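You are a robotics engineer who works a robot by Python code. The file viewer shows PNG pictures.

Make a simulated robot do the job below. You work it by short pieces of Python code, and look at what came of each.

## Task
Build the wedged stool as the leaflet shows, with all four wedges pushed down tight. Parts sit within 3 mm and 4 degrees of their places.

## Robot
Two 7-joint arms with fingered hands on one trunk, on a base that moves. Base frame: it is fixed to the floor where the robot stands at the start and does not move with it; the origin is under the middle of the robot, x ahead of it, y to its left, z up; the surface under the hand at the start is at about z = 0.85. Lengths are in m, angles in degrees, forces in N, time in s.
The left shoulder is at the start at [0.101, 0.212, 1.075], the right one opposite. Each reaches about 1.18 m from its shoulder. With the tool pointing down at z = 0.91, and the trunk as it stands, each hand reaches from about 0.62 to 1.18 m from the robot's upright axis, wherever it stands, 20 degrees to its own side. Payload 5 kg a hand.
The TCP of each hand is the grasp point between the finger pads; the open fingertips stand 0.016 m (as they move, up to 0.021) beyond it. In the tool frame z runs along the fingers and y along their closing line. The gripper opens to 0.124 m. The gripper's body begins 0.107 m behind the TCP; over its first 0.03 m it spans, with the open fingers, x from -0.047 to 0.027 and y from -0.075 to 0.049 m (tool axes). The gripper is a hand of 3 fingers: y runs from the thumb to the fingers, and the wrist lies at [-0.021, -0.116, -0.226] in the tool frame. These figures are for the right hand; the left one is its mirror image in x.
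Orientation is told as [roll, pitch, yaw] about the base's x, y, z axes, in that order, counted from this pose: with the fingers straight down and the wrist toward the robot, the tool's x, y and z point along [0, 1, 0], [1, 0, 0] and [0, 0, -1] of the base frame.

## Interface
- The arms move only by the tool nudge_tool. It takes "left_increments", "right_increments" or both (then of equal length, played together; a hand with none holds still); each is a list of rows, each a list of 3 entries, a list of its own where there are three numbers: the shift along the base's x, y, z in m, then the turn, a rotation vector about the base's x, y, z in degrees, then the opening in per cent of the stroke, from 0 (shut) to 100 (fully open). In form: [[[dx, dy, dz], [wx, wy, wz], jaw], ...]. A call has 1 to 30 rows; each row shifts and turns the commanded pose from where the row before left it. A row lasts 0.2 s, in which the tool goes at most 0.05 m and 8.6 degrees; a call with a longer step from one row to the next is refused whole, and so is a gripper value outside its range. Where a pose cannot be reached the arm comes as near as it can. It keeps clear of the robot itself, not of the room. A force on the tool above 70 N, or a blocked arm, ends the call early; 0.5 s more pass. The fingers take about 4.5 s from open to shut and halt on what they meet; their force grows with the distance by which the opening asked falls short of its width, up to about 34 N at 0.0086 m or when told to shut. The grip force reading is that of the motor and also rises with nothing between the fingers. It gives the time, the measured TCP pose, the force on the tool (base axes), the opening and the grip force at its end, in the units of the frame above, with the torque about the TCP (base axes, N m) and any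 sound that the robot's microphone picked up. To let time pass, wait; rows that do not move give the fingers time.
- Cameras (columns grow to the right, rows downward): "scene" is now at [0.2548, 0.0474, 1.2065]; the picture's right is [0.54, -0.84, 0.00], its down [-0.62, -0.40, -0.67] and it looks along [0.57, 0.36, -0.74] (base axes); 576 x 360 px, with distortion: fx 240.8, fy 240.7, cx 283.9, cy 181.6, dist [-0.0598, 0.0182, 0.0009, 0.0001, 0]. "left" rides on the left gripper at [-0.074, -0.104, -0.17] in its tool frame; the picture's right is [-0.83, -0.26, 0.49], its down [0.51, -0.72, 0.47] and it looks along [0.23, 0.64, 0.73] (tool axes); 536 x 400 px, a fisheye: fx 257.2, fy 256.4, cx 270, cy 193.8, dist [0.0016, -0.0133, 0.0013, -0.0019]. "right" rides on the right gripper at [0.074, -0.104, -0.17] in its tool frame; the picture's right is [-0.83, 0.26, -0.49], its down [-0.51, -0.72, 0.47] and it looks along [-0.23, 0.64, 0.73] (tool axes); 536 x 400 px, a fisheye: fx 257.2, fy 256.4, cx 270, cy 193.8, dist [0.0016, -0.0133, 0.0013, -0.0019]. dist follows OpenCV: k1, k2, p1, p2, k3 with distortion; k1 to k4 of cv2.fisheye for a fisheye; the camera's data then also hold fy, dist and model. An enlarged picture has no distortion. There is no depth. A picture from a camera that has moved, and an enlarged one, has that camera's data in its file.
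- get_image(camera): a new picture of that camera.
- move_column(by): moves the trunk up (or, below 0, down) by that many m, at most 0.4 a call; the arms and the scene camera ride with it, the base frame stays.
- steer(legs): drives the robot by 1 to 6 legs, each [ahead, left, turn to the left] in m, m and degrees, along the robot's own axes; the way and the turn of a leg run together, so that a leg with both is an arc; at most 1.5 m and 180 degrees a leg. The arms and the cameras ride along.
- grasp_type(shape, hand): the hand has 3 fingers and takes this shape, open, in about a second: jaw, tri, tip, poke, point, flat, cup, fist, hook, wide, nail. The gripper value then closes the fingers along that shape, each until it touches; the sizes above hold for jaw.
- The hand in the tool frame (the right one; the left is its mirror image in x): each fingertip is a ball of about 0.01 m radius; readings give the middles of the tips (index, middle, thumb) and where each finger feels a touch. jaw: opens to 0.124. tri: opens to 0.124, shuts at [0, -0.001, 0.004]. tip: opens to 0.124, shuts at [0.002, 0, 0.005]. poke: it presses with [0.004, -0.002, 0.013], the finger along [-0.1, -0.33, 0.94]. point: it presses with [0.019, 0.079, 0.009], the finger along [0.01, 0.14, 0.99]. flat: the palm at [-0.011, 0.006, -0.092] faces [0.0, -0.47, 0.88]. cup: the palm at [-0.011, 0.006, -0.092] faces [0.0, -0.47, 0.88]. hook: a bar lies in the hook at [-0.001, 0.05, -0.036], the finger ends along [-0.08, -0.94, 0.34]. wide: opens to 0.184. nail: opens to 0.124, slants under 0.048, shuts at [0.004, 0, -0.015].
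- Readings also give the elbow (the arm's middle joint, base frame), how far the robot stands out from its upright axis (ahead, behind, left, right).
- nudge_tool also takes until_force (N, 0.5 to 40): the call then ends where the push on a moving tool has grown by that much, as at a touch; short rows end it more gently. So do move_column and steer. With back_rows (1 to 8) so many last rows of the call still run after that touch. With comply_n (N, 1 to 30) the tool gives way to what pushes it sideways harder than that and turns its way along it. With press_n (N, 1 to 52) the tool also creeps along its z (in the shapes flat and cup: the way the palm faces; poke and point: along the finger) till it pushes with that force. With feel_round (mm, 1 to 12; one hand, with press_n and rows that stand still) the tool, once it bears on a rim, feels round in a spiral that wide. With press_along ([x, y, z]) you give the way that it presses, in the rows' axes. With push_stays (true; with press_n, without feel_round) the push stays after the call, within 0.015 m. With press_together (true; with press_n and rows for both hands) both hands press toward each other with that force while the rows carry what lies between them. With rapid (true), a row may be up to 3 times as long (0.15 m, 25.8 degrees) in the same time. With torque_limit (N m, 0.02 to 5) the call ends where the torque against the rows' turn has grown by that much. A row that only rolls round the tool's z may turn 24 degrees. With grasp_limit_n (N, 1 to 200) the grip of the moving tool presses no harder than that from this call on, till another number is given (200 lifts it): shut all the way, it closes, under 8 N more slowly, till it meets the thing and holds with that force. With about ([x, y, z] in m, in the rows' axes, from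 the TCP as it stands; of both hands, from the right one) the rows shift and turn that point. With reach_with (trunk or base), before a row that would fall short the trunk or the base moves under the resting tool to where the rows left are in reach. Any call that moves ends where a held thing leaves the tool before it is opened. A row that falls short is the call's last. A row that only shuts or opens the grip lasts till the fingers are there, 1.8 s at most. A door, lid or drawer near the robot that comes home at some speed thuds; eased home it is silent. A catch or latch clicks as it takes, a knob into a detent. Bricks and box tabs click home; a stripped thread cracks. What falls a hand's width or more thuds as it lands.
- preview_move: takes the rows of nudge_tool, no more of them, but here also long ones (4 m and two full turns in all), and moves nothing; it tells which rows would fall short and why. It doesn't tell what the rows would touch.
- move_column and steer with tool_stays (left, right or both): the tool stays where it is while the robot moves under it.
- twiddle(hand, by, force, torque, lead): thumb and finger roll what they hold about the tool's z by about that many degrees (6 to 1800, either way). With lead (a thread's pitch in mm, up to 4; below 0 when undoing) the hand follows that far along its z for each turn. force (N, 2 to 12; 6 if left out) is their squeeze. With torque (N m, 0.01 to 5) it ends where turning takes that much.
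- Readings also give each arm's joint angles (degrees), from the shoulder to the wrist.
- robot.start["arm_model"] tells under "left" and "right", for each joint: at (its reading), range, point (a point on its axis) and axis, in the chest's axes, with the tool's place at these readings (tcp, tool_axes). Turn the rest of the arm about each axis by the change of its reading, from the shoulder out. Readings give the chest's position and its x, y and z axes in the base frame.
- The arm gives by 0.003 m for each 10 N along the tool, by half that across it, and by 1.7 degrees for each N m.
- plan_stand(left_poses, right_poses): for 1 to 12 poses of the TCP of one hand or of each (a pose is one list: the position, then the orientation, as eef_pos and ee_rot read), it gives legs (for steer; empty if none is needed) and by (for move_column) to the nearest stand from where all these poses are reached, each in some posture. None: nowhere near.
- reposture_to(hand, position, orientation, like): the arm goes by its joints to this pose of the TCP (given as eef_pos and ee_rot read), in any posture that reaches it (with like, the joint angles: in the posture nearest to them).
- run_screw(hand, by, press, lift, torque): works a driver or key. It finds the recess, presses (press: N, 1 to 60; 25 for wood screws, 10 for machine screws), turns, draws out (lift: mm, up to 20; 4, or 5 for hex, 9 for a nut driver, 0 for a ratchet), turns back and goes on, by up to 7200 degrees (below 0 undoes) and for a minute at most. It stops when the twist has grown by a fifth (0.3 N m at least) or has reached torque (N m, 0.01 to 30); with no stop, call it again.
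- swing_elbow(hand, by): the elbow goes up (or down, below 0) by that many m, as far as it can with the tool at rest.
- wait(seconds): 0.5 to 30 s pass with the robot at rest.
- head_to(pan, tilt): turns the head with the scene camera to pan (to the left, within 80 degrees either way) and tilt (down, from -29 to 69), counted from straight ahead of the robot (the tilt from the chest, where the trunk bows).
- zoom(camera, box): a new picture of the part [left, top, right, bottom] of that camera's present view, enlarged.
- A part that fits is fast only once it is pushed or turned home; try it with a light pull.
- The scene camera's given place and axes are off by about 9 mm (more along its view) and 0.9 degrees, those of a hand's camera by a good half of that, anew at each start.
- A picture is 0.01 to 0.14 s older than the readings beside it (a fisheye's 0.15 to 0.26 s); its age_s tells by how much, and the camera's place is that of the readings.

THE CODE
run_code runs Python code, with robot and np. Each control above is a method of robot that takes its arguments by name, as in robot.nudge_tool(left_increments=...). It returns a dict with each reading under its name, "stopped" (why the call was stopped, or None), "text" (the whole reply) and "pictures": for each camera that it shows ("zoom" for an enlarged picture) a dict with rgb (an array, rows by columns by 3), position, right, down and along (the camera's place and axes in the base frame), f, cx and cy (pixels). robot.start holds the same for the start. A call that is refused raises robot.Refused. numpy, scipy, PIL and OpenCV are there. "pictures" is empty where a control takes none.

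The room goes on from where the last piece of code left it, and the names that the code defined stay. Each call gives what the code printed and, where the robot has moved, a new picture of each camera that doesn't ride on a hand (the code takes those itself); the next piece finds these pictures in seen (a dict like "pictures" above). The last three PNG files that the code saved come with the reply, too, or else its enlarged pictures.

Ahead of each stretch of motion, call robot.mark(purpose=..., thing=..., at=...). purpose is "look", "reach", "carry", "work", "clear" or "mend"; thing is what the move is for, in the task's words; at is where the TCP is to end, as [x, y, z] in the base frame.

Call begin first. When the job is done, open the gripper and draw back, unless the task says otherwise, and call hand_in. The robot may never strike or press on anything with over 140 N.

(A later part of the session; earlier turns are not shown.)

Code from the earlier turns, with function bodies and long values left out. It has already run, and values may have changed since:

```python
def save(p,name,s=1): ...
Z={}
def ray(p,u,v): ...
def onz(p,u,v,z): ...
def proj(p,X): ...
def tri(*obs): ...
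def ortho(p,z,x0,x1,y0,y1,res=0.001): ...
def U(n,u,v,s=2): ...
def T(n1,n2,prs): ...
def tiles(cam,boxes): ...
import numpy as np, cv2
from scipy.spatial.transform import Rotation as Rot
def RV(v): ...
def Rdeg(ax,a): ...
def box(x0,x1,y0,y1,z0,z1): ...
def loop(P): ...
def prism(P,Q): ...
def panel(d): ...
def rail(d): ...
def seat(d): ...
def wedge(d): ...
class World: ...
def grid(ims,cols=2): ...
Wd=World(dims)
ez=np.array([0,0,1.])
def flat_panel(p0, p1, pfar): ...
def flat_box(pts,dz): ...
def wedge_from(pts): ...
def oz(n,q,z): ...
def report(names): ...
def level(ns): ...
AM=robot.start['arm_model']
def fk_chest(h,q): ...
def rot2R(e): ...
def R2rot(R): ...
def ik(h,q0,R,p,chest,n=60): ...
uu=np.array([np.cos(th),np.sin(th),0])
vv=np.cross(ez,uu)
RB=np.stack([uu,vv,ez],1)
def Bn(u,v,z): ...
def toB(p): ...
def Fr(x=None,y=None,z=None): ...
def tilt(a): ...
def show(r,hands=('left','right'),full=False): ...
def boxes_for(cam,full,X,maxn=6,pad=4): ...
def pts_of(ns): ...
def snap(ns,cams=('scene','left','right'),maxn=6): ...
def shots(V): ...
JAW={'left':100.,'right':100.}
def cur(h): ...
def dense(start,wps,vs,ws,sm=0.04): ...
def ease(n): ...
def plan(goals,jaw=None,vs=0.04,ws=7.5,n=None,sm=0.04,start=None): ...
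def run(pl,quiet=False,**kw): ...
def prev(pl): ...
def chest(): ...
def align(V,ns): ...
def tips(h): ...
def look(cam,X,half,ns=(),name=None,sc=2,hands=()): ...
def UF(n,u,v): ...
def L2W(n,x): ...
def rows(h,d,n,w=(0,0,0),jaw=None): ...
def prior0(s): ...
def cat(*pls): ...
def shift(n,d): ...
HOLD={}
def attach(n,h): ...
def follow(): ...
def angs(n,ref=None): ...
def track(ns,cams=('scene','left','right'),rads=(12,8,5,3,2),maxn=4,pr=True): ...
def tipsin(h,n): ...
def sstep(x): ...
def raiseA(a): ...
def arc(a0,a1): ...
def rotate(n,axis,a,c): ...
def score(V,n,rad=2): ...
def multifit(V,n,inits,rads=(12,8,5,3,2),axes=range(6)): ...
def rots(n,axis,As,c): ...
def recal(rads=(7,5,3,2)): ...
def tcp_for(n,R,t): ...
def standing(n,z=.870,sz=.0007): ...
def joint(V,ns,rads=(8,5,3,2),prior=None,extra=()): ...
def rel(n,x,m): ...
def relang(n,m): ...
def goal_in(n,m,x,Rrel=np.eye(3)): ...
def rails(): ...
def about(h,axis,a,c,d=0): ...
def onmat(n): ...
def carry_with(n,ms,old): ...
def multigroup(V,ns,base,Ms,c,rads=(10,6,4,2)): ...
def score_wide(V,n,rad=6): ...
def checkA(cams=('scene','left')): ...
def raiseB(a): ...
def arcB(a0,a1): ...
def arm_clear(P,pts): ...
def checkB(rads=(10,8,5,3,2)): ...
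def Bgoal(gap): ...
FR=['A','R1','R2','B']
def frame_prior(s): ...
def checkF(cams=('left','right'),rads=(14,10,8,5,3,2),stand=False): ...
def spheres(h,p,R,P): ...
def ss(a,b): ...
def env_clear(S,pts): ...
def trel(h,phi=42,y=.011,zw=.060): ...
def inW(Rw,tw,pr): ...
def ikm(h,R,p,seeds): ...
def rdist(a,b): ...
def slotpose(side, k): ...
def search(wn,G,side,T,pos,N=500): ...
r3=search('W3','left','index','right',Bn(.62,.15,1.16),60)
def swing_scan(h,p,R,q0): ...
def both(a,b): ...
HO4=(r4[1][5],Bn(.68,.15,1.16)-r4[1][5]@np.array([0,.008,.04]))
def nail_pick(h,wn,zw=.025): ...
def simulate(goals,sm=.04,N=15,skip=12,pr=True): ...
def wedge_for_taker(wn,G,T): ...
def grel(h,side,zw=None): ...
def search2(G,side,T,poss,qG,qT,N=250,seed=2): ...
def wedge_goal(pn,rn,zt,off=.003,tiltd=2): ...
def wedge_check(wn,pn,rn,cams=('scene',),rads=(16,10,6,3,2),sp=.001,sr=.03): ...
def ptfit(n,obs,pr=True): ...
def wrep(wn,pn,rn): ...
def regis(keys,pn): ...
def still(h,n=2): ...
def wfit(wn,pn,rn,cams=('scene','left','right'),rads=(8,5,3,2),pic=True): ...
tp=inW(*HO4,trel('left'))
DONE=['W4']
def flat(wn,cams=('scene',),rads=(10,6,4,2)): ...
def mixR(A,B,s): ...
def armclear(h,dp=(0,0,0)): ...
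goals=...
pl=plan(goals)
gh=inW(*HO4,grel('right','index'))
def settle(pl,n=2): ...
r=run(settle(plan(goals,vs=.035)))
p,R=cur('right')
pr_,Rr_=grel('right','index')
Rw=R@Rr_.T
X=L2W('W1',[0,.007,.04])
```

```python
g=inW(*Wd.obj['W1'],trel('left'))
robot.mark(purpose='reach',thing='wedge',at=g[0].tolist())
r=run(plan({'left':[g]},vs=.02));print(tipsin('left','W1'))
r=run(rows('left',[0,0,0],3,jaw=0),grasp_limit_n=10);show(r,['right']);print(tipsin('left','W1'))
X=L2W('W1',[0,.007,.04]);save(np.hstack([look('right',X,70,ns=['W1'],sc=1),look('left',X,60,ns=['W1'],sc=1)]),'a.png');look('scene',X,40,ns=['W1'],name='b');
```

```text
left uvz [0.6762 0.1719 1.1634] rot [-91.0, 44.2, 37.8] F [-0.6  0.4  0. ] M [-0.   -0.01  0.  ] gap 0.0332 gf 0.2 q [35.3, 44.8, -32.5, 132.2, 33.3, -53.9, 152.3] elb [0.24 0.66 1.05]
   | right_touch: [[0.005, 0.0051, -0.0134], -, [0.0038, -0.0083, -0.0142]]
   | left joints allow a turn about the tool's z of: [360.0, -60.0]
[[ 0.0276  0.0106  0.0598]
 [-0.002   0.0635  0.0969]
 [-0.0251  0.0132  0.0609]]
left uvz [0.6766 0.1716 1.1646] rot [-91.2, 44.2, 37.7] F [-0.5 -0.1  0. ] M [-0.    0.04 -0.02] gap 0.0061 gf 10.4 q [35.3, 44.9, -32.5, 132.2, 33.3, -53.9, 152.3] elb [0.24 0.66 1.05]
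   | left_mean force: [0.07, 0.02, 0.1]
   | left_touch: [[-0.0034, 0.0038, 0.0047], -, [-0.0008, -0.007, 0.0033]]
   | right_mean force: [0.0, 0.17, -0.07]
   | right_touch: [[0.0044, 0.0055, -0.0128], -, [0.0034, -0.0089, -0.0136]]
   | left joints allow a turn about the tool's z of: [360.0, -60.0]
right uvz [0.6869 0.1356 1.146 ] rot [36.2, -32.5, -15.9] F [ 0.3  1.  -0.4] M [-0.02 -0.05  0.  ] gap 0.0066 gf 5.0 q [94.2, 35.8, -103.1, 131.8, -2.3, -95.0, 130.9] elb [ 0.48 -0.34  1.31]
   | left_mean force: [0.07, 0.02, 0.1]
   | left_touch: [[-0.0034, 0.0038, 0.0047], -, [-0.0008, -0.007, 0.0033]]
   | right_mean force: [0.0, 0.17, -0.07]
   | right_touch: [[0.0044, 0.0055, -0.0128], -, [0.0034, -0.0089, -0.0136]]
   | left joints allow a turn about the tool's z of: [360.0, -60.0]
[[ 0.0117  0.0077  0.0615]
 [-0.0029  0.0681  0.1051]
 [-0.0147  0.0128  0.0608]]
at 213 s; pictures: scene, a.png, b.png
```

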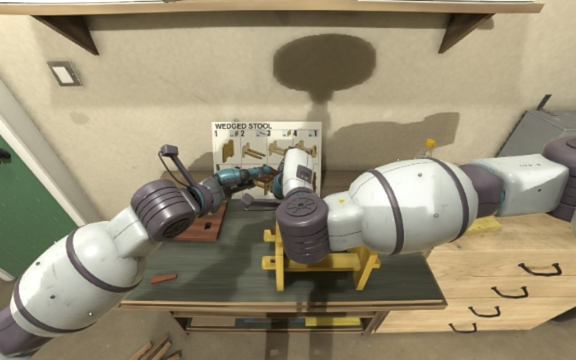

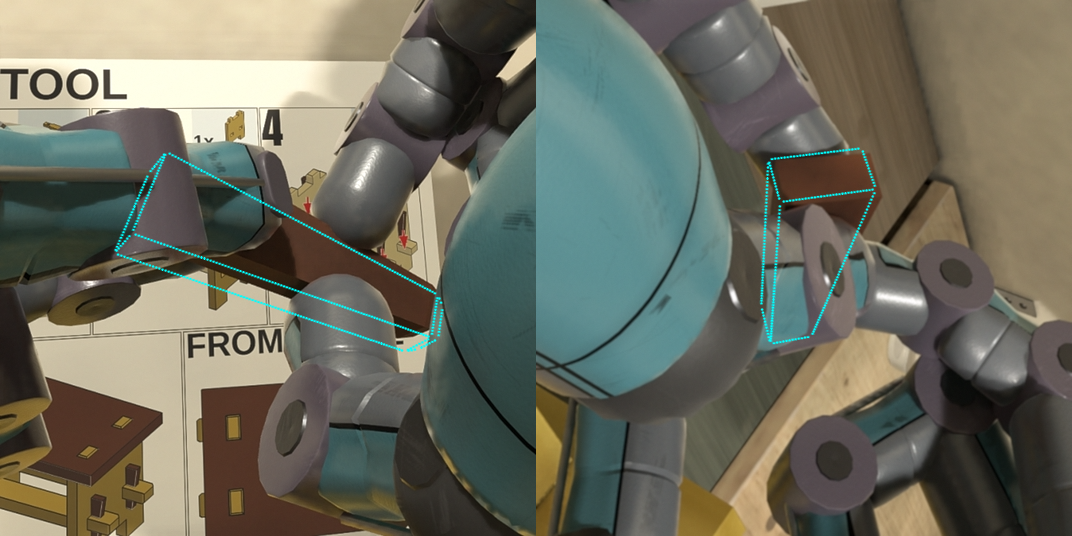

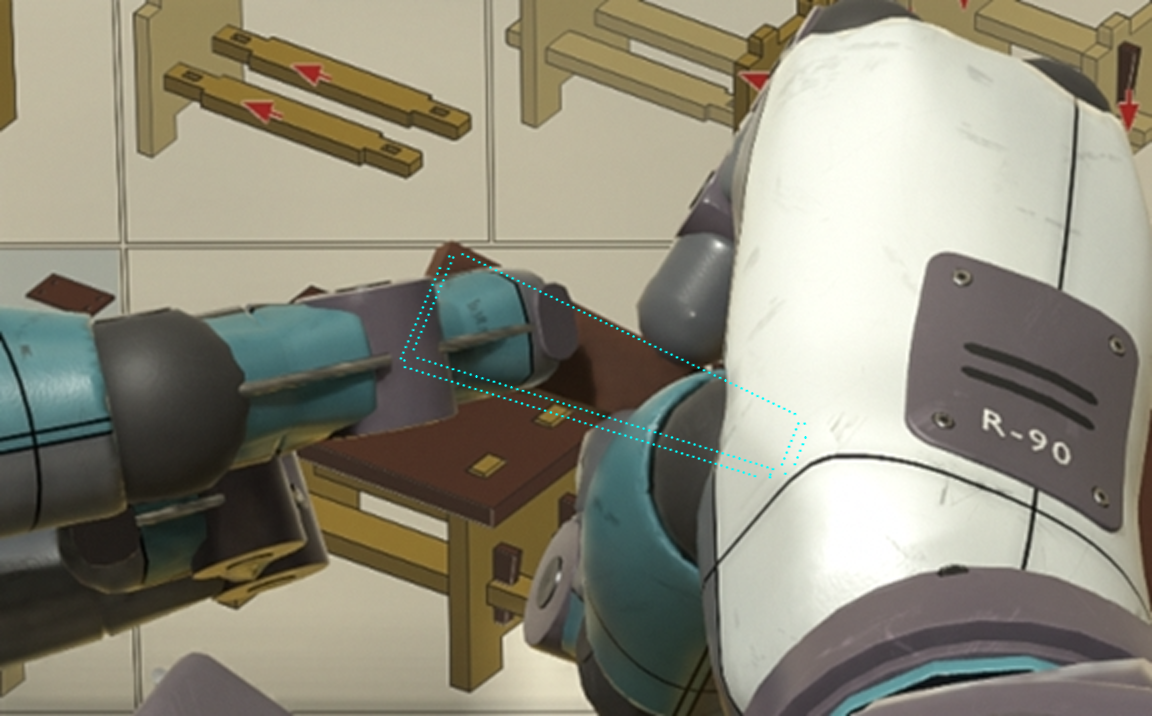

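```python
for x in r3[:5]:
    Rw=x[5] if not isinstance(x[5],tuple) else x[5][0];tw=Bn(.62,.15,1.16)-Rw@np.array([0,.008,.04])
    print(np.round(x[:5],3),np.round(toB(Rw.T),2).tolist(),{h:np.round(q).astype(int).tolist() for h,q in x[6].items()})
    for g in (inW(Rw,tw,grel('left','index')),inW(Rw,tw,trel('right'))): print('    ',np.round(toB(g[0]),3),np.round(R2rot(g[1])),'z',np.round(toB(g[1][:,2]),2),'y',np.round(toB(g[1][:,1]),2))
print(AM['left']['range'],AM['right']['range'])
for wn in ('W2','W3'):
    flat(wn)
    for side in ('index','middle'):
        g=inW(*Wd.obj[wn],grel('left',side));print(wn,side,toB(g[0]),R2rot(g[1]))
for k in (1,-1):
    g=inW(*slotpose('right',k),trel('right'));print(toB(g[0]),R2rot(g[1]),np.round(ik('right',[65,38,-46,121,38,-101,54],g[1],g[0],chest())[0]))
```

```text
[66.758 66.758  0.108  0.056  0.809] [[-0.61, -0.14, -0.78], [0.32, -0.94, -0.09], [-0.73, -0.3, 0.62]] {'left': [83, 41, -69, 95, 119, -77, -7], 'right': [36, 49, -43, 130, 1, -11, 81]}
     [0.626 0.155 1.139] [-38.   5. -59.] z [-0.61 -0.14 -0.78] y [ 0.32 -0.94 -0.09]
     [0.606 0.138 1.175] [ 50. -51.  25.] z [ 0.32  0.86 -0.4 ] y [0.61 0.14 0.78]
[67.744 67.744  0.108  0.071  0.817] [[-0.61, -0.28, -0.74], [0.37, -0.93, 0.05], [-0.7, -0.24, 0.67]] {'left': [79, 43, -66, 96, 123, -72, -11], 'right': [48, 54, -52, 131, 17, -14, 69]}
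     [0.626 0.153 1.139] [-42.  -3. -56.] z [-0.61 -0.28 -0.74] y [ 0.37 -0.93  0.05]
     [0.607 0.14  1.177] [ 38. -48.  37.] z [ 0.28  0.8  -0.53] y [0.61 0.28 0.74]
[70.379 70.379  0.108  0.072  0.839] [[-0.79, -0.34, -0.51], [0.34, -0.93, 0.11], [-0.52, -0.09, 0.85]] {'left': [71, 38, -60, 88, 134, -79, -12], 'right': [61, 54, -57, 133, 39, -34, 63]}
     [0.62  0.149 1.138] [-59.  -6. -58.] z [-0.79 -0.34 -0.51] y [ 0.34 -0.93  0.11]
     [0.612 0.143 1.181] [ 35. -31.  36.] z [ 0.16  0.69 -0.71] y [0.79 0.34 0.51]
[71.406 64.881  0.108  0.07   0.872] [[-0.63, -0.09, -0.77], [0.19, -0.98, -0.04], [-0.75, -0.17, 0.64]] {'left': [83, 38, -69, 91, 123, -82, -15], 'right': [37, 48, -45, 135, -10, -24, 87]}
     [0.627 0.153 1.139] [-40.   2. -67.] z [-0.63 -0.09 -0.77] y [ 0.19 -0.98 -0.04]
     [0.605 0.141 1.176] [ 46. -50.  20.] z [ 0.43  0.78 -0.44] y [0.63 0.09 0.77]
[73.579 73.579  0.108  0.065  0.804] [[-0.88, -0.24, -0.4], [0.32, -0.93, -0.15], [-0.34, -0.27, 0.9]] {'left': [74, 36, -63, 85, 132, -86, 2], 'right': [57, 54, -54, 129, 47, -27, 69]}
     [0.616 0.153 1.138] [-66.   9. -58.] z [-0.88 -0.24 -0.4 ] y [ 0.32 -0.93 -0.15]
     [0.616 0.139 1.181] [ 52. -24.  28.] z [ 0.04  0.82 -0.57] y [0.88 0.24 0.4 ]
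[[-66.0, 170.0], [-23.0, 147.0], [-147.0, 147.0], [2.0, 144.0], [-164.0, 164.0], [-115.0, 115.0], [-172.0, 172.0]] [[-66.0, 170.0], [-23.0, 147.0], [-147.0, 147.0], [2.0, 144.0], [-164.0, 164.0], [-115.0, 115.0], [-172.0, 172.0]]
n 84 med 0.085 in1 0.964
W2 [0.5615 0.4365 0.875 ] [[0.0, 0.0, -1.0], [-0.99, -0.13, 0.0], [-0.13, 0.99, 0.0]]
W2 index [0.552  0.4564 0.8635] [   0.        0.     -159.9178]
W2 middle [0.5528 0.4555 0.8635] [ 0.      0.     20.0822]
Traceback (most recent call last):
  File "code105", line 7, in <module>
    flat(wn)
    ~~~~^^^^
  File "code97", line 4, in flat
    V=snap([wn],cams,1);Wd.fit([(V,names)],[('obj',wn,(0,1,5))],rads=rads);print(wn,toB(Wd.obj[wn][1]),np.round(toB(Wd.obj[wn][0].T),2).tolist());return V
                        ~~~~~~^^^^^^^^^^^^^^^^^^^^^^^^^^^^^^^^^^^^^^^^^^^^
ValueError: need at least one array to concatenate
at 213 s; pictures: 1178_zoom.png, 1180_zoom.png
```

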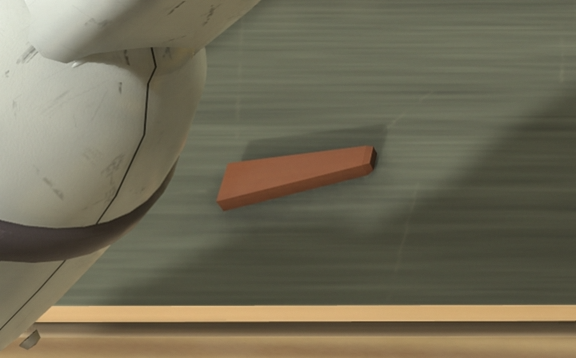

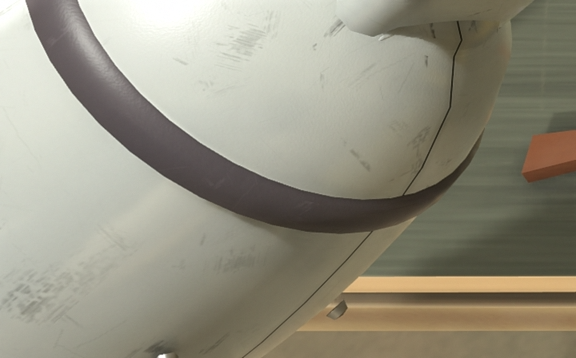

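```python
Rw=r3[2][5] if not isinstance(r3[2][5],tuple) else r3[2][5][0];HO2=(Rw,Bn(.62,.15,1.16)-Rw@np.array([0,.008,.04]))
tr_=inW(*HO2,trel('right'));wait_r=(tr_[0]-tr_[1][:,2]*.10,tr_[1])
robot.mark(purpose='clear',thing='wedge',at=wait_r[0].tolist())
r=run(rows('right',[0,0,0],2,jaw=24));show(r,['left'])
def inhand(wn,h):
    attach(wn,h);P0=Wd.obj[wn];c0=L2W(wn,[0,.011,.06]);look(h,L2W(wn,[0,.007,.06]),50,name='a')
    Wd.fit([([Z['a']],[wn])],[('obj',wn)],rads=(24,16,10,6,3,2),prior=lambda s:np.r_[(L2W(wn,[0,.011,.06])-c0)/.002,Rot.from_matrix(P0[0].T@s.obj[wn][0]).as_rotvec()/np.array([.01,.01,.2])])
    print('in hand moved',np.round((L2W(wn,[0,.011,.06])-c0)@P0[0]*1000,1),np.round(np.degrees(Rot.from_matrix(P0[0].T@Wd.obj[wn][0]).as_rotvec()),1));attach(wn,h);save(Wd.draw(Z['a'],[wn],1),'a.png');print(tipsin(h,wn))
inhand('W1','left')
X=L2W('W1',[0,.007,.04]);look('right',X,70,ns=['W1'],sc=1,name='b')
pR,RR=cur('right');Rw1=Wd.obj['W1'][0]
g=tcp_for('W1',*wedge_goal('A','R1',.010,off=.006,tiltd=1.5));print(toB(g[0]),R2rot(g[1]))
goals={'right':[(pR-Rw1[:,2]*.05-RR[:,2]*.02,RR),(Bn(.64,.05,1.2),None),wait_r]}
simulate(goals,N=20)
goals['left']=[(cur('left')[0]+Rw1[:,2]*.04,cur('left')[1]),(g[0]+vv*.04+ez*.06,g[1]),g]
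simulate(goals,N=25);prev(plan(goals))
```

```text
right uvz [0.687  0.1354 1.1461] rot [36.2, -32.5, -15.9] F [-0.2  0.7 -0.4] M [-0.    0.04  0.  ] gap 0.0304 gf 0.1 q [94.2, 35.8, -103.1, 131.9, -2.2, -95.0, 130.9] elb [ 0.48 -0.34  1.31]
   | left_mean force: [-0.03, -0.17, 0.02]
   | left_touch: [[-0.0029, 0.0024, 0.0055], -, [0.0, -0.0072, 0.003]]
   | right_mean force: [-0.03, -0.17, 0.07]
   | right joints allow a turn about the tool's z of: [50.0, -360.0]
left uvz [0.6766 0.1717 1.1646] rot [-91.2, 44.2, 37.7] F [0.5 0.4 0.2] M [-0.02 -0.03  0.02] gap 0.0061 gf 10.1 q [35.3, 44.9, -32.5, 132.2, 33.3, -53.8, 152.3] elb [0.24 0.66 1.05]
   | left_mean force: [-0.03, -0.17, 0.02]
   | left_touch: [[-0.0029, 0.0024, 0.0055], -, [0.0, -0.0072, 0.003]]
   | right_mean force: [-0.03, -0.17, 0.07]
   | right joints allow a turn about the tool's z of: [50.0, -360.0]
n 43 med 0.172 in1 0.907
in hand moved [-1.  -0.7  0. ] [ 0.  -0.1 -6.5]
[[ 0.013   0.0099  0.0615]
 [-0.0074  0.0717  0.1075]
 [-0.0123  0.0117  0.0611]]
[0.5589 0.1671 1.0308] [-43.6526   0.5623  18.8978]
L err 0.000 fingers 0.086 arm 0.125 table 0.196 leaflet 0.307 | R err 0.006 fingers 0.059 arm 0.116 table 0.284 leaflet 0.306 | hands 0.018 {'left': [35, 45, -32, 132, 34, -54, 152], 'right': [118, 68, -112, 136, 23, -16, 101]}
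L err 0.000 fingers 0.015 arm 0.084 table 0.196 leaflet 0.307 | R err 0.006 fingers 0.059 arm 0.116 table 0.284 leaflet 0.306 | hands 0.018 {'left': [42, 58, -53, 138, 27, -54, 98], 'right': [117, 68, -111, 136, 23, -16, 100]}
15 rows: right hand would fall short: row 6, 7, 8 (row 6: joint 4 at its end (1 is at the shoulder); short by 0.005 m and 1.0 degrees; another posture of the arm reaches the last pose; with reach_with the robot looks for a place from which the rows are in reach)
left fingertips at the last pose, as now bent (base frame): [[0.522, 0.28, 1.029], [0.489, 0.336, 1.073], [0.497, 0.276, 1.028]]
right fingertips at the last pose, as now bent (base frame): [[0.58, 0.204, 1.275], [0.572, 0.152, 1.282], [0.545, 0.178, 1.249]]
at 215 s; pictures: scene, a.png, b.png
```

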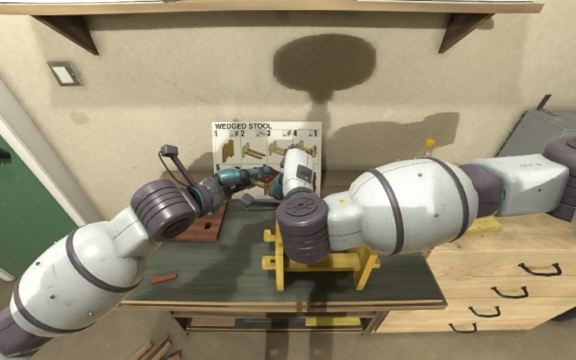

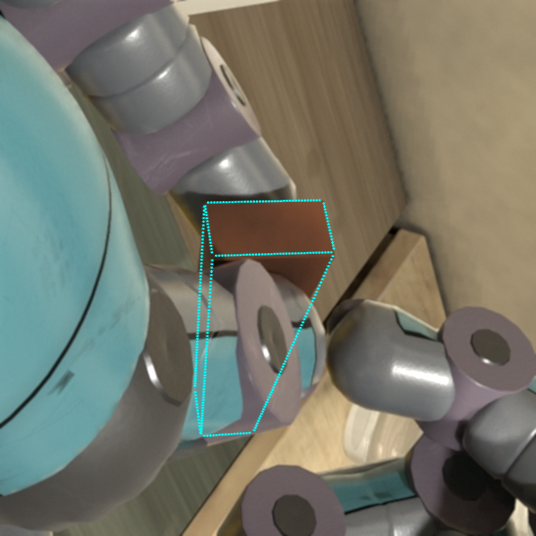

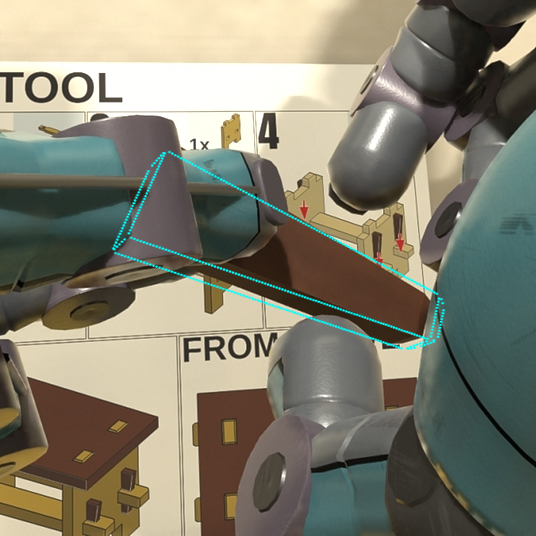

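```python
def heldclear(wn,goal,others):
    h,Rr,tr=HOLD[wn];c,X,sl=dense(cur(h),goal,.04,7.5,.04);R0_,t0_=Wd.obj[wn];Pl=(pts_of([wn])-t0_)@R0_;Po=pts_of(others);from scipy.spatial import cKDTree;T_=cKDTree(Po);o=[]
    for s in np.linspace(0,1,21):
        R=sl(s).as_matrix();o.append(T_.query(Pl@(R@Rr).T+X[int(s*400)]+R@tr)[0].min())
    print('held clearance',np.round(o,3))
goals['right']=[(pR-Rw1[:,2]*.045-RR[:,2]*.005,RR),(Bn(.70,.06,1.2),None),(wait_r[0]+uu*.02,wait_r[1])]
simulate(goals,N=25);heldclear('W1',goals['left'],FR+DONE);pl=plan(goals,vs=.03,ws=6.5);pv=robot.preview_move(**pl);print(pv['text'][:100])
if 'every row is in reach' in pv['text']:
    robot.mark(purpose='carry',thing='wedge',at=(g[0]-ez*.05).tolist())
    r=run(settle(pl));wfit('W1','A','R1',rads=(16,10,6,3,2))
```

```text
L err 0.000 fingers 0.015 arm 0.084 table 0.196 leaflet 0.307 | R err 0.000 fingers 0.054 arm 0.114 table 0.279 leaflet 0.304 | hands 0.018 {'left': [42, 58, -53, 138, 27, -54, 98], 'right': [119, 66, -113, 133, 22, -14, 102]}
held clearance [0.079 0.088 0.091 0.084 0.075 0.066 0.058 0.051 0.045 0.041 0.039 0.039 0.033 0.032 0.034 0.038 0.041 0.043 0.034 0.021 0.008]
every row is in reach
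left fingertips at the last pose, as now bent (base frame): [[0.522, 0.279, 1.
right uvz [0.6153 0.0745 1.2512] rot [34.9, -30.9, 35.6] F [-0.5  0.8 -0.4] M [ 0.01 -0.04 -0.03] gap 0.0304 gf 0.1 q [118.0, 66.1, -112.4, 133.2, 20.7, -14.8, 102.8] elb [ 0.29 -0.52  1.42]
left uvz [0.5576 0.166  1.0292] rot [-43.6, 0.4, 18.8] F [ 0.4 -0.2  0.2] M [-0.01  0.02 -0.01] gap 0.0049 gf 9.8 q [41.7, 57.3, -53.4, 137.9, 26.1, -53.7, 98.2] elb [0.23 0.72 1.13]
   | left_mean force: [-0.08, 0.2, 0.23]
   | left_touch: [[-0.0029, 0.0034, 0.0049], -, [-0.0013, -0.0071, 0.0046]]
   | right_mean force: [-0.08, -0.28, -0.15]
   | left joints allow a turn about the tool's z of: [340.0, -90.0]
   | right joints allow a turn about the tool's z of: [180.0, -360.0]
n 46 med 0.41 in1 0.717
W1 tip edge vs slot mm [0.7 5.1 6.8] head [-0.   6.1 76.7] ang [-0.8  -0.6  -5.04]
at 219 s; pictures: scene, g.png
```

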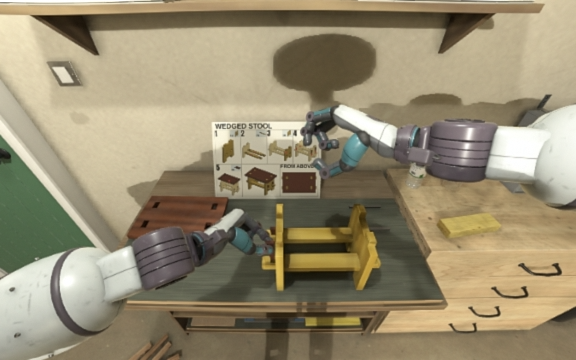

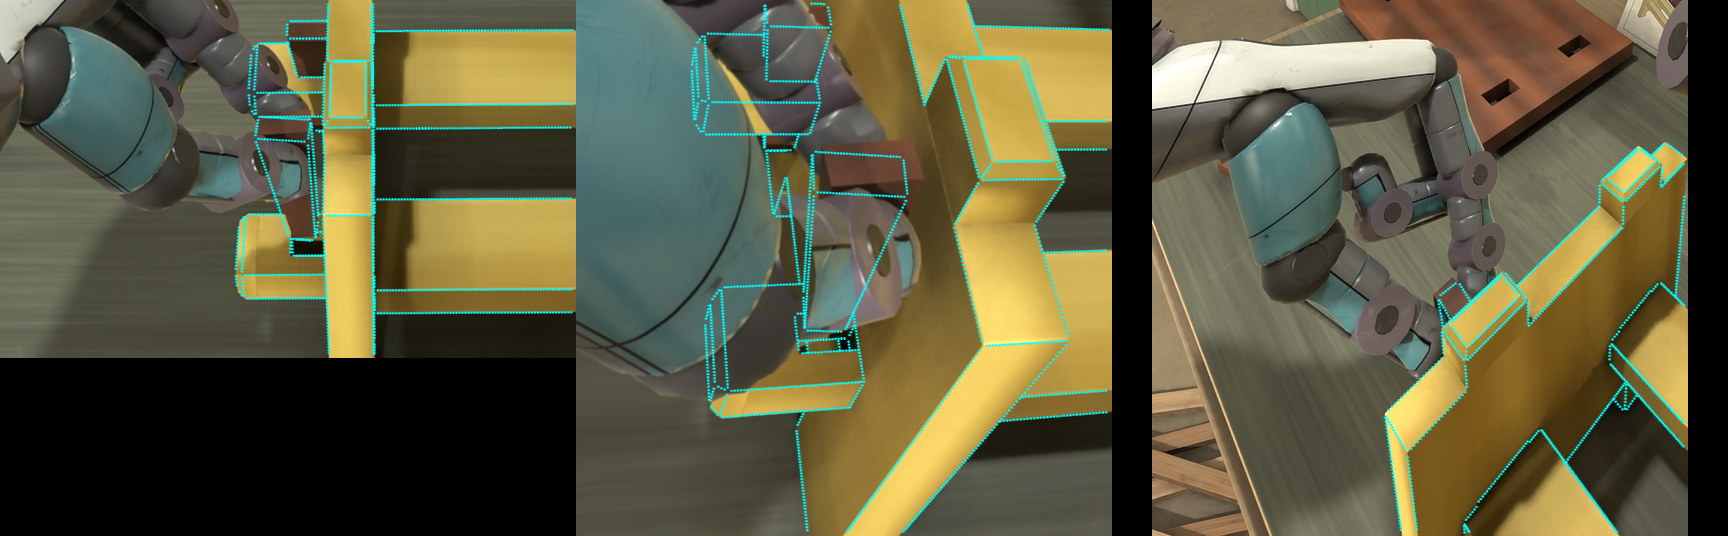

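```python
def wmulti(wn,pn,rn,P0,keys=('wscene','wleft','wright'),N=14,sd=(.002,.002,.003),sa=2.5):
    rng=np.random.default_rng(0);V=[Z[k] for k in keys];oth=FR+[w for w in DONE if w!=wn];res=[];c=np.array([0,.011,.06])
    for i in range(N):
        R=Rot.from_rotvec(np.radians(rng.normal(0,sa,3))*(i>0)).as_matrix()@P0[0];t=P0[1]+P0[0]@c-R@c+RB@(rng.normal(0,1,3)*sd)*(i>0);Wd.obj[wn]=(R,t)
        try: Wd.fit([(V,oth+[wn])],[('obj',wn)],rads=(10,7,5,3,2),verbose=False,prior=lambda s:np.r_[(L2W(wn,c)-P0[1]-P0[0]@c)/.004,Rot.from_matrix(s.obj[wn][0]@P0[0].T).as_rotvec()/.08])
        except Exception: continue
        res.append((score(V,wn),Wd.obj[wn]))
    res.sort(key=lambda x:x[0])
    for s,P in res[-4:]: Wd.obj[wn]=P;print(round(s,1),end=' ');wrep(wn,pn,rn)
    if wn in HOLD: attach(wn,HOLD[wn][0])
    save(grid([Wd.draw(p,oth+[wn],1) for p in V],3),'g.png')
wmulti('W1','A','R1',wedge_goal('A','R1',.009,off=.005,tiltd=1.5))
look('scene',L2W('W1',[0,.007,.03]),24,ns=['W1','R1','A'],name='a');
```

```text
70.0 W1 tip edge vs slot mm [-1.6  4.2 13.3] head [ 0.2  4.9 83.3] ang [-0.49  1.42  3.89]
70.0 W1 tip edge vs slot mm [-1.5  4.2 13.4] head [ 0.2  4.9 83.3] ang [-0.49  1.4   3.86]
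70.1 W1 tip edge vs slot mm [-1.5  4.2 13.3] head [ 0.2  4.9 83.3] ang [-0.49  1.41  3.88]
70.1 W1 tip edge vs slot mm [-1.5  4.2 13.4] head [ 0.2  4.9 83.3] ang [-0.49  1.41  3.87]
at 219 s; pictures: g.png, a.png
```

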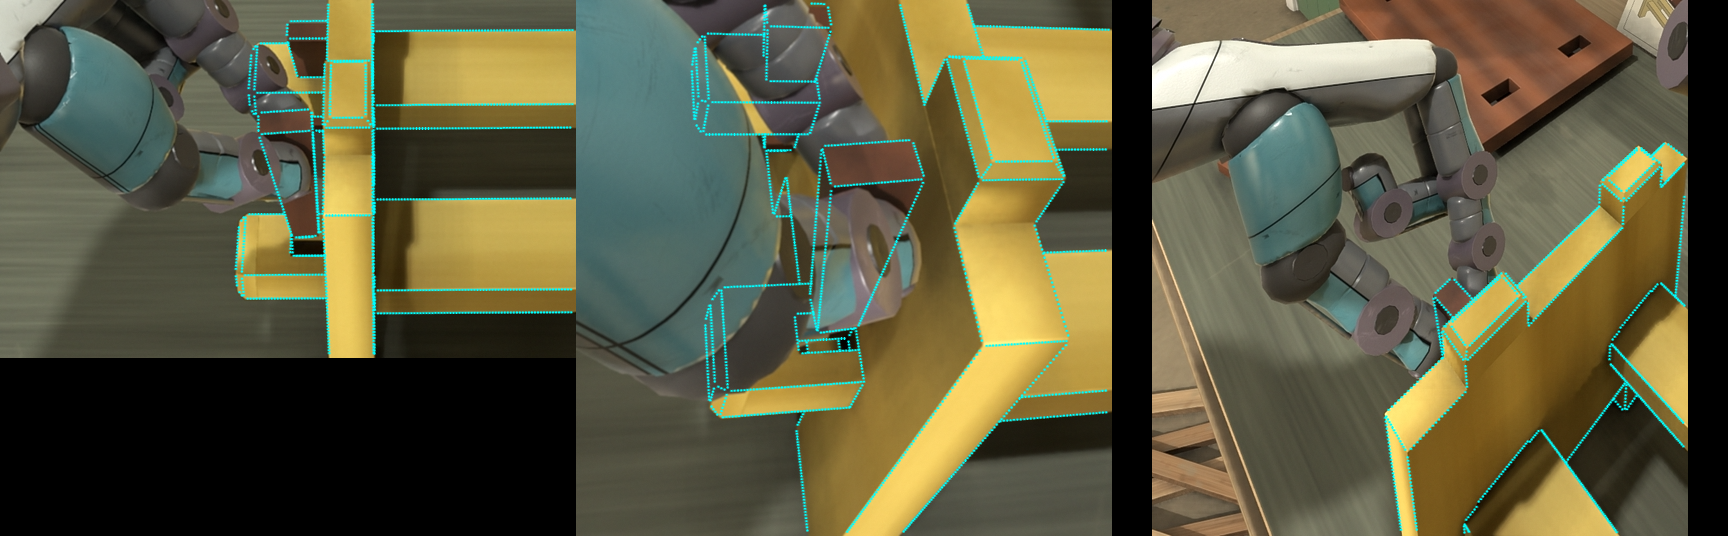

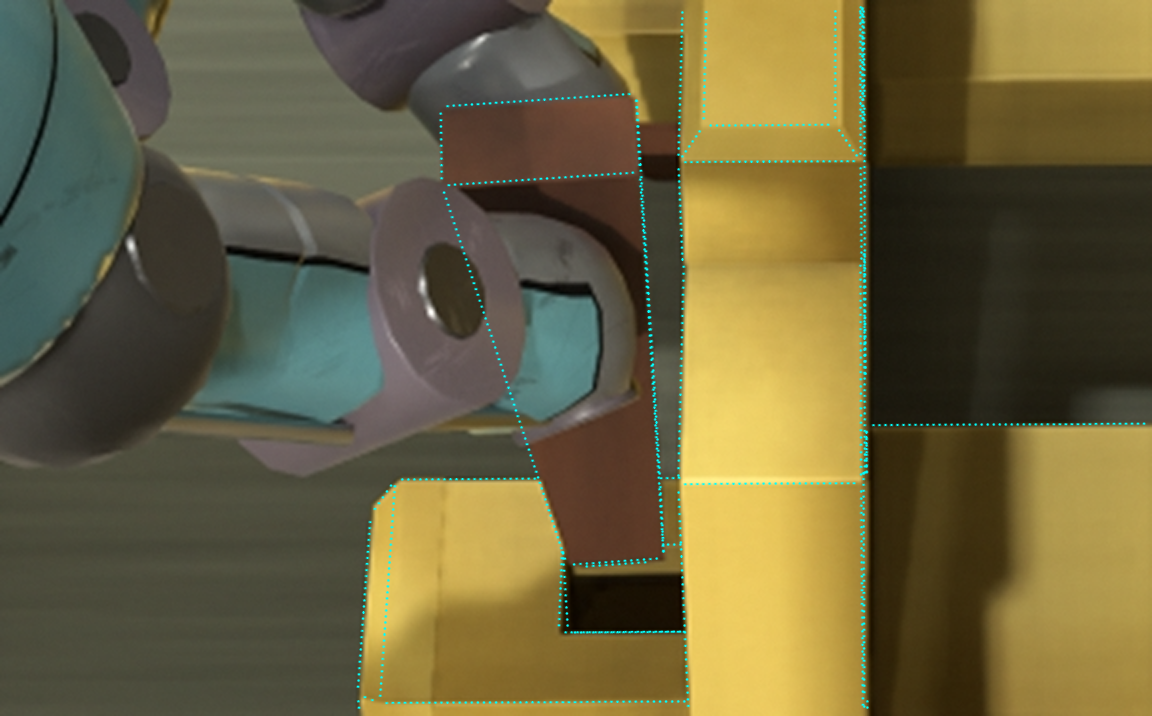

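```python
def wstep(wn,pn,rn,cams=('scene','left','right')):
    h=HOLD[wn][0];R,t=wedge_goal(pn,rn,.003,off=.0025,tiltd=1.2);g=tcp_for(wn,R,t+uu*.0004)
    r=run(settle(plan({h:[g]},vs=.008,ws=2.5)));follow();P0=Wd.obj[wn]
    wfit(wn,pn,rn,cams,pic=False);wmulti(wn,pn,rn,P0,keys=['w'+c for c in cams],N=8,sd=(.001,.001,.001),sa=1)
wstep('W1','A','R1')
```

```text
left uvz [0.5606 0.1651 1.0205] rot [-44.7, -0.9, 15.3] F [ 0.3 -0.1 -0.6] M [-0.03 -0.03 -0.01] gap 0.0053 gf 9.9 q [41.2, 58.3, -54.2, 135.9, 27.3, -47.4, 94.6] elb [0.22 0.72 1.13]
   | left_mean force: [0.32, 0.01, -0.3]
   | left_touch: [[-0.0027, 0.0028, 0.0055], -, [-0.0006, -0.0075, 0.0041]]
   | right_mean force: [0.28, -0.16, 0.05]
   | left joints allow a turn about the tool's z of: [340.0, -100.0]
n 101 med 0.351 in1 0.931
W1 tip edge vs slot mm [0.9 2.1 2.7] head [ 0.4  5.  72.6] ang [-2.35 -0.44 -0.41]
75.9 W1 tip edge vs slot mm [0.9 2.1 2.7] head [ 0.4  5.  72.6] ang [-2.34 -0.44 -0.42]
75.9 W1 tip edge vs slot mm [0.9 2.1 2.7] head [ 0.4  5.  72.6] ang [-2.35 -0.44 -0.42]
76.0 W1 tip edge vs slot mm [0.9 2.1 2.7] head [ 0.4  5.  72.6] ang [-2.35 -0.44 -0.42]
79.2 W1 tip edge vs slot mm [3.4 2.7 2.7] head [ 0.5  5.  72.6] ang [-1.84 -2.35 -0.09]
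at 220 s; pictures: scene, g.png
```

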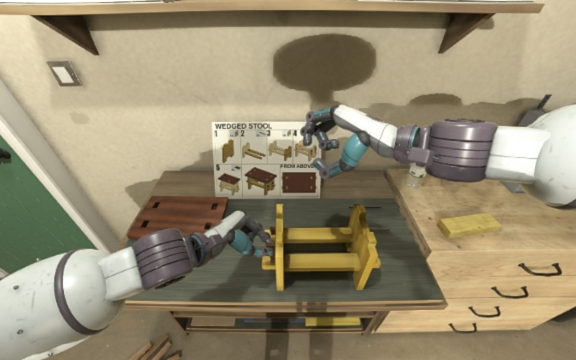

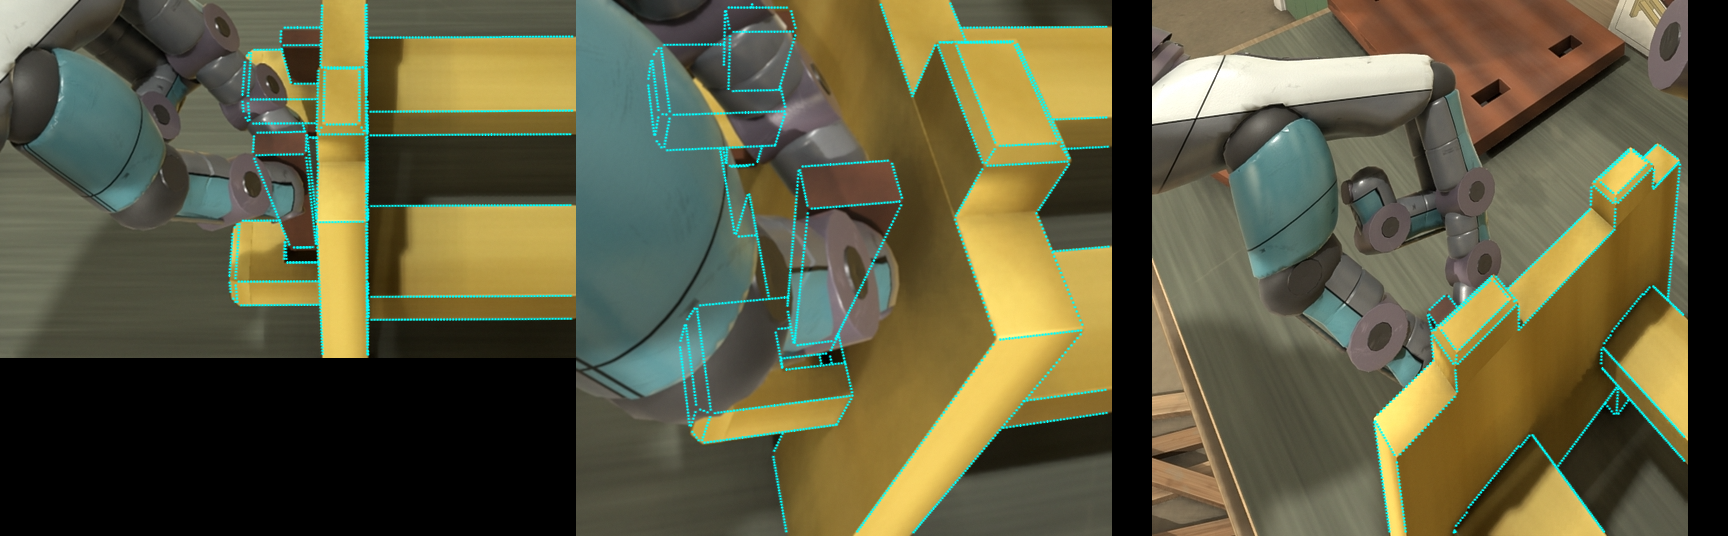

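```python
look('scene',L2W('W1',[0,.007,.008]),12,ns=['W1','R1','A'],name='a');look('scene',L2W('W1',[0,.007,.008]),12,ns=[],name='b');look('left',L2W('W1',[0,.007,.0]),22,ns=[],name='c',sc=1);
```

```text
at 220 s; pictures: a.png, b.png, c.png
```

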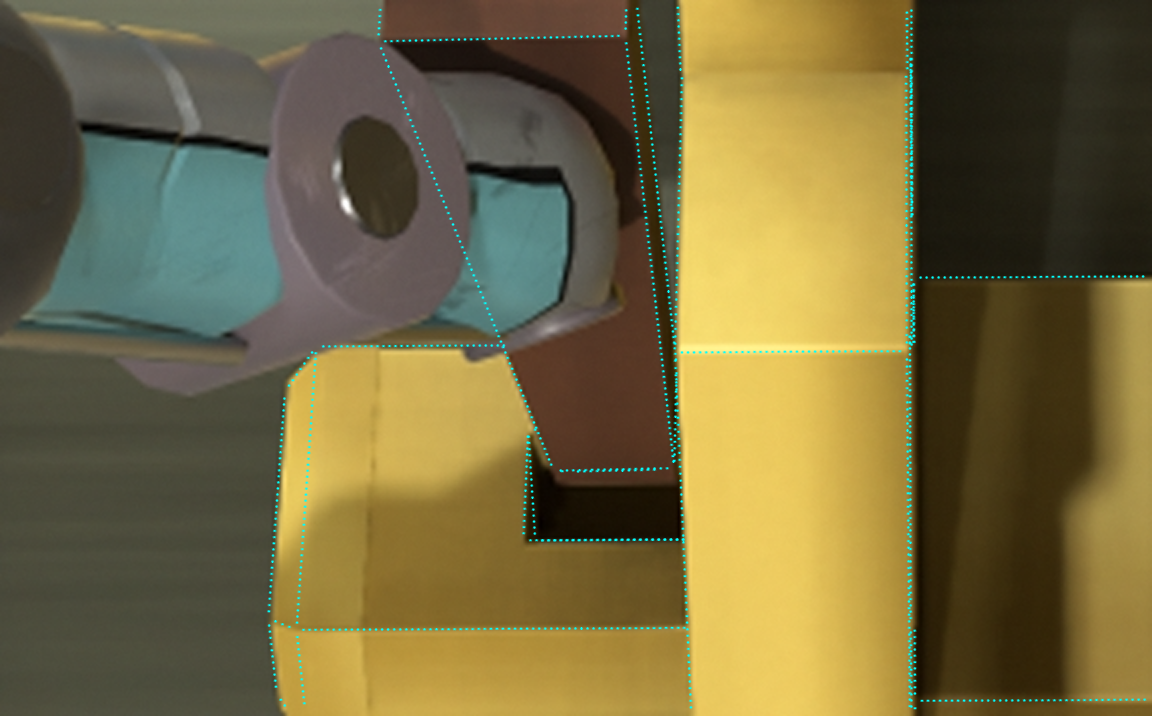

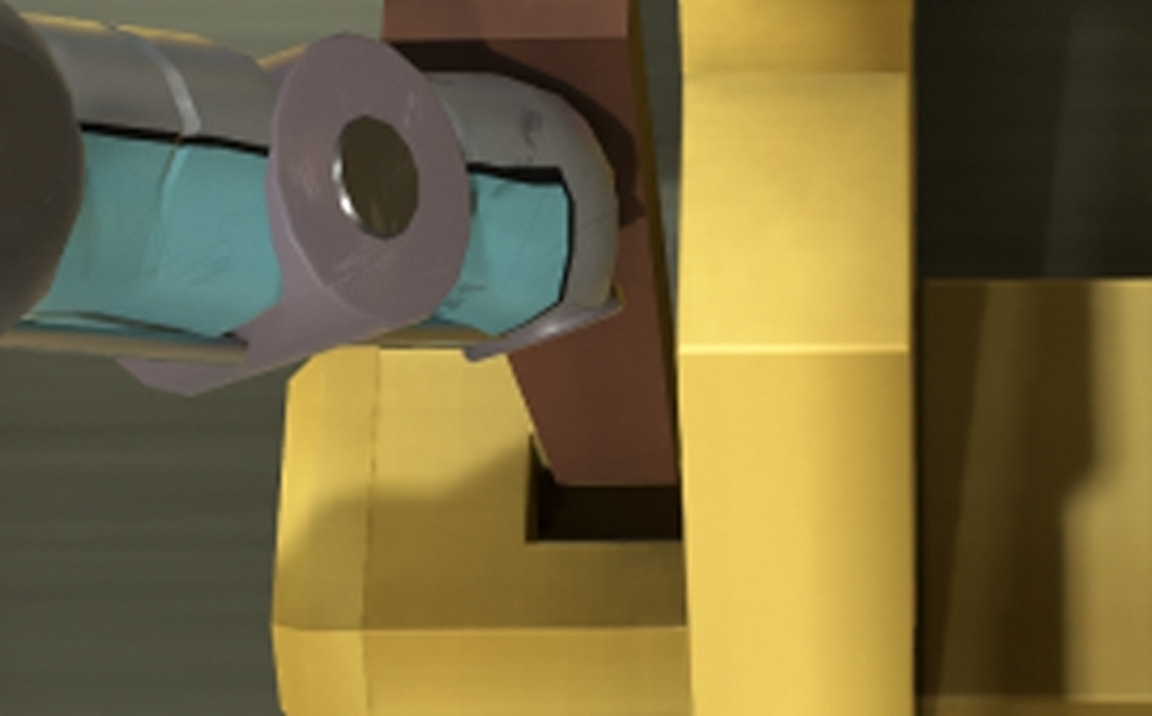

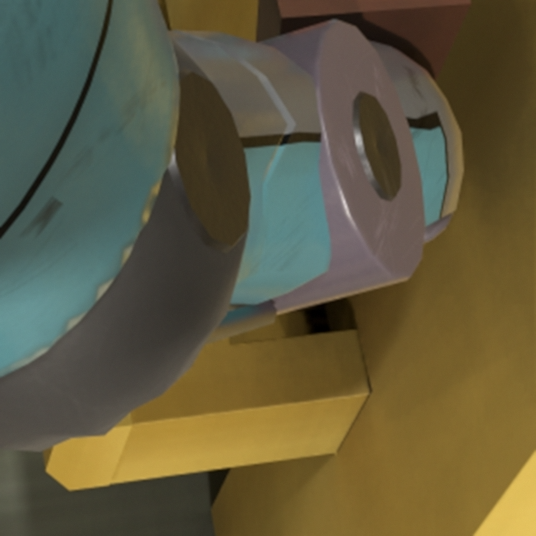

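```python
r=run(cat(rows('left',-ez*.0012-uu*.0012,1),rows('left',-ez*.008,7)),until_force=2.5)
if not r['stopped']:
    r=run(rows('left',-ez*.034-vv*.004,10,w=uu*1.5),until_force=4)
look('scene',L2W('A',[-.045,.018,.11]),22,ns=[],name='a');
```

```text
left uvz [0.5584 0.1661 1.0106] rot [-44.7, -0.9, 15.3] F [ 0.5 -0.6 -0.5] M [-0.01  0.    0.01] gap 0.0053 gf 10.1 q [40.3, 58.2, -54.4, 135.4, 26.3, -46.7, 94.6] elb [0.22 0.72 1.13]
   | left_touch: [[-0.003, 0.0025, 0.0046], -, [-0.0002, -0.0071, 0.0038]]
   | left joints allow a turn about the tool's z of: [340.0, -100.0]
left uvz [0.5585 0.1609 0.9773] rot [-43.2, -0.9, 15.2] F [ 0.3 -1.   0.9] M [-0.    0.04  0.01] gap 0.0054 gf 10.4 q [37.9, 56.3, -55.4, 133.2, 22.8, -46.3, 93.6] elb [0.21 0.71 1.11]
   | left_touch: [[-0.0031, 0.0047, 0.0059], -, [-0.0009, -0.0071, 0.0036]]
   | left joints allow a turn about the tool's z of: [340.0, -100.0]
at 224 s; pictures: scene, a.png
```

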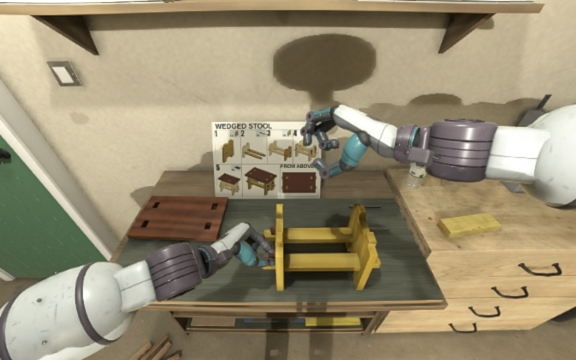

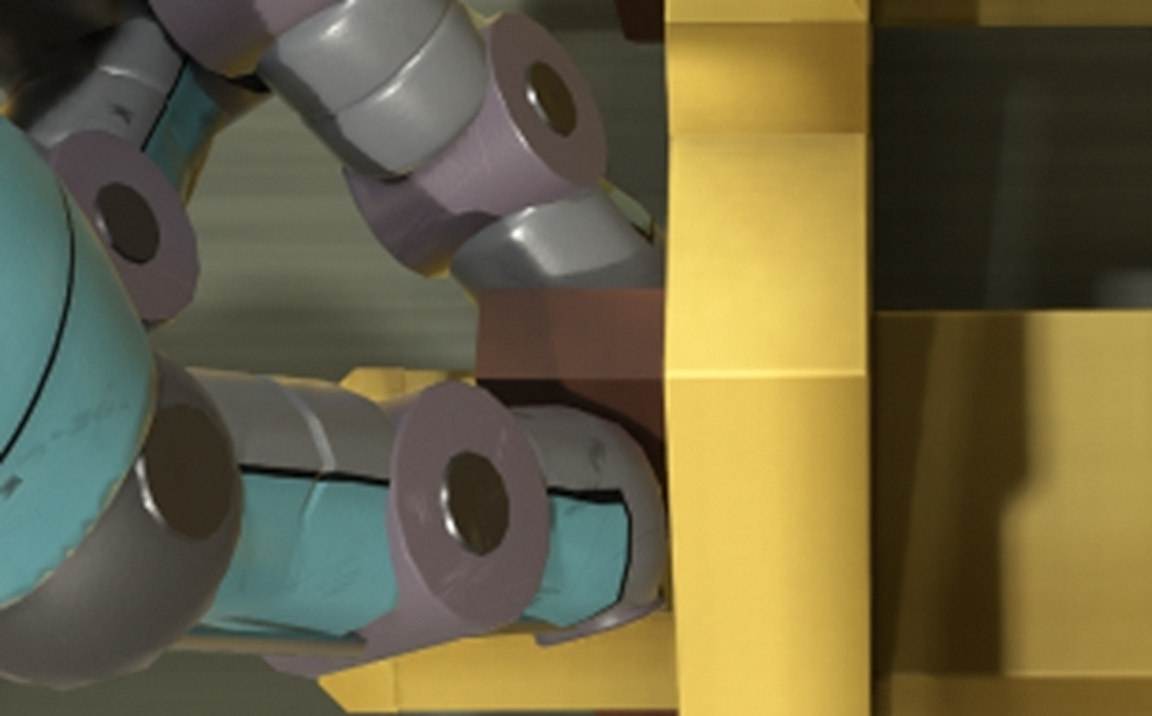

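```python
def pokeR(h,a=22):
    s=1 if h=='left' else -1
    return Rdeg(uu,-a*s)@Rdeg(vv,-19)@tilt(0)
def pokepose(h,wn,dz):
    R=pokeR(h);s=1 if h=='left' else -1;c=np.array([-.004*s,-.002,.013])-.0097*np.array([.1*s,-.33,.94])
    return L2W(wn,[0,.012,.07])+ez*(.0097+dz)-R@c,R
print(toB(pokeR('left')@[.1,-.33,.94]),toB(pokeR('right')@[-.1,-.33,.94]))
HOLD.pop('W1',None);Wd.obj['W1']=slotpose('left',-1);DONE=['W4','W1']
pL,RL=cur('left');g=pokepose('left','W1',.04);g=(g[0]+vv*.03,g[1])
goals={'left':[(pL-RL[:,2]*.035,RL),g]};simulate(goals);simulate({'left':goals['left']+[pokepose('left','W1',0)]});prev(plan({'left':goals['left']+[pokepose('left','W1',-.01)]}))
```

```text
[-0.006  -0.2805 -0.9611] [-0.006   0.2805 -0.9611]
L err 0.003 fingers 0.008 arm 0.066 table 0.150 leaflet 0.323 | R err 0.000 fingers 0.180 arm 0.219 table 0.401 leaflet 0.418 | hands 0.158 {'left': [42, 53, -58, 144, 4, -75, 89], 'right': [118, 66, -112, 133, 21, -15, 103]}
L err 0.000 fingers 0.008 arm 0.043 table 0.150 leaflet 0.323 | R err 0.000 fingers 0.180 arm 0.219 table 0.401 leaflet 0.418 | hands 0.158 {'left': [40, 48, -61, 141, -3, -75, 89], 'right': [118, 66, -112, 133, 21, -15, 103]}
8 rows: every row is in reach
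left fingertips at the last pose, as now bent (base frame): [[0.52, 0.276, 0.984], [0.475, 0.307, 1.042], [0.496, 0.272, 0.977]]
at 224 s; pictures: scene
```

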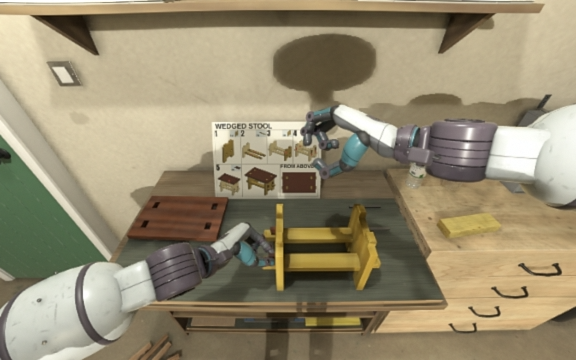

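```python
def pokeR(h,a=22):
    s=1 if h=='left' else -1
    return Rdeg(uu,-a*s)@Rdeg(vv,-14)@tilt(0)
g=pokepose('left','W1',.03);g=(g[0]+vv*.02,g[1])
robot.mark(purpose='clear',thing='wedge',at=g[0].tolist())
r=run(cat(rows('left',[0,0,0],1,jaw=20),plan({'left':[(pL-RL[:,2]*.025,RL),g]},jaw={'left':20},vs=.02,ws=6)))
r=robot.grasp_type(shape='poke',hand='left');JAW['left']=100;show(r,['left']);print(r['left_fingertips'],r['text'][:600])
print(tipsin('left','W1'))
X=L2W('W1',[0,.011,.08]);look('scene',X,40,ns=['W1','W4'],name='a',hands=('left',));look('left',X,90,ns=['W1','W4'],name='b',hands=('left',));
```

```text
left uvz [0.5563 0.1822 1.0241] rot [-22.1, -13.2, 17.3] F [-0.3  0.6  0.4] M [-0.01  0.01  0.01] gap 0.024 gf 0.0 q [44.9, 51.9, -58.9, 142.5, 10.0, -75.4, 87.4] elb [0.26 0.69 1.11]
   | left joints allow a turn about the tool's z of: [70.0, -40.0]
left uvz [0.5563 0.1821 1.0244] rot [-22.1, -13.2, 17.3] F [-0.3 -0.3 -0.6] M [-0.03  0.02  0.02] gap 0.0 gf 0.1 q [44.9, 52.0, -58.9, 142.5, 10.0, -75.4, 87.4] elb [0.26 0.69 1.11]
[[-0.0046, 0.0042, 0.005], [0.0126, -0.0038, -0.0546], [-0.0195, -0.0013, -0.0429]] time_s: 229.3
left_eef_pos: [0.5045, 0.2969, 1.0244]
left_ee_rot: [-22.1, -13.2, 17.3]
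left_contact_force: [-0.2, -0.4, -0.6]
left_moment: [-0.03, 0.01, 0.02]
left_finger_gap: 0.0
left_gripper_force: 0.1
left_shape: poke
left_fingertips: [[-0.0046, 0.0042, 0.005], [0.0126, -0.0038, -0.0546], [-0.0195, -0.0013, -0.0429]]
left_joint angles: [44.9, 52.0, -58.9, 142.5, 10.0, -75.4, 87.4]
left_elbow: [0.109, 0.7279, 1.1062]
right_eef_pos: [0.5851, 0.2044, 1.2513]
right_ee_rot: [34.8, -31.0, 35.6]
right_contact_force: [-0.3, -0.4, 0.7]
right_moment: [-0.04, 0.02, 0.01]
right_finger_gap: 0.0304
right
[[ 0.0041  0.0323  0.1086]
 [-0.018   0.0689  0.1542]
 [-0.0129  0.035   0.156 ]]
at 229 s; pictures: scene, a.png, b.png
```

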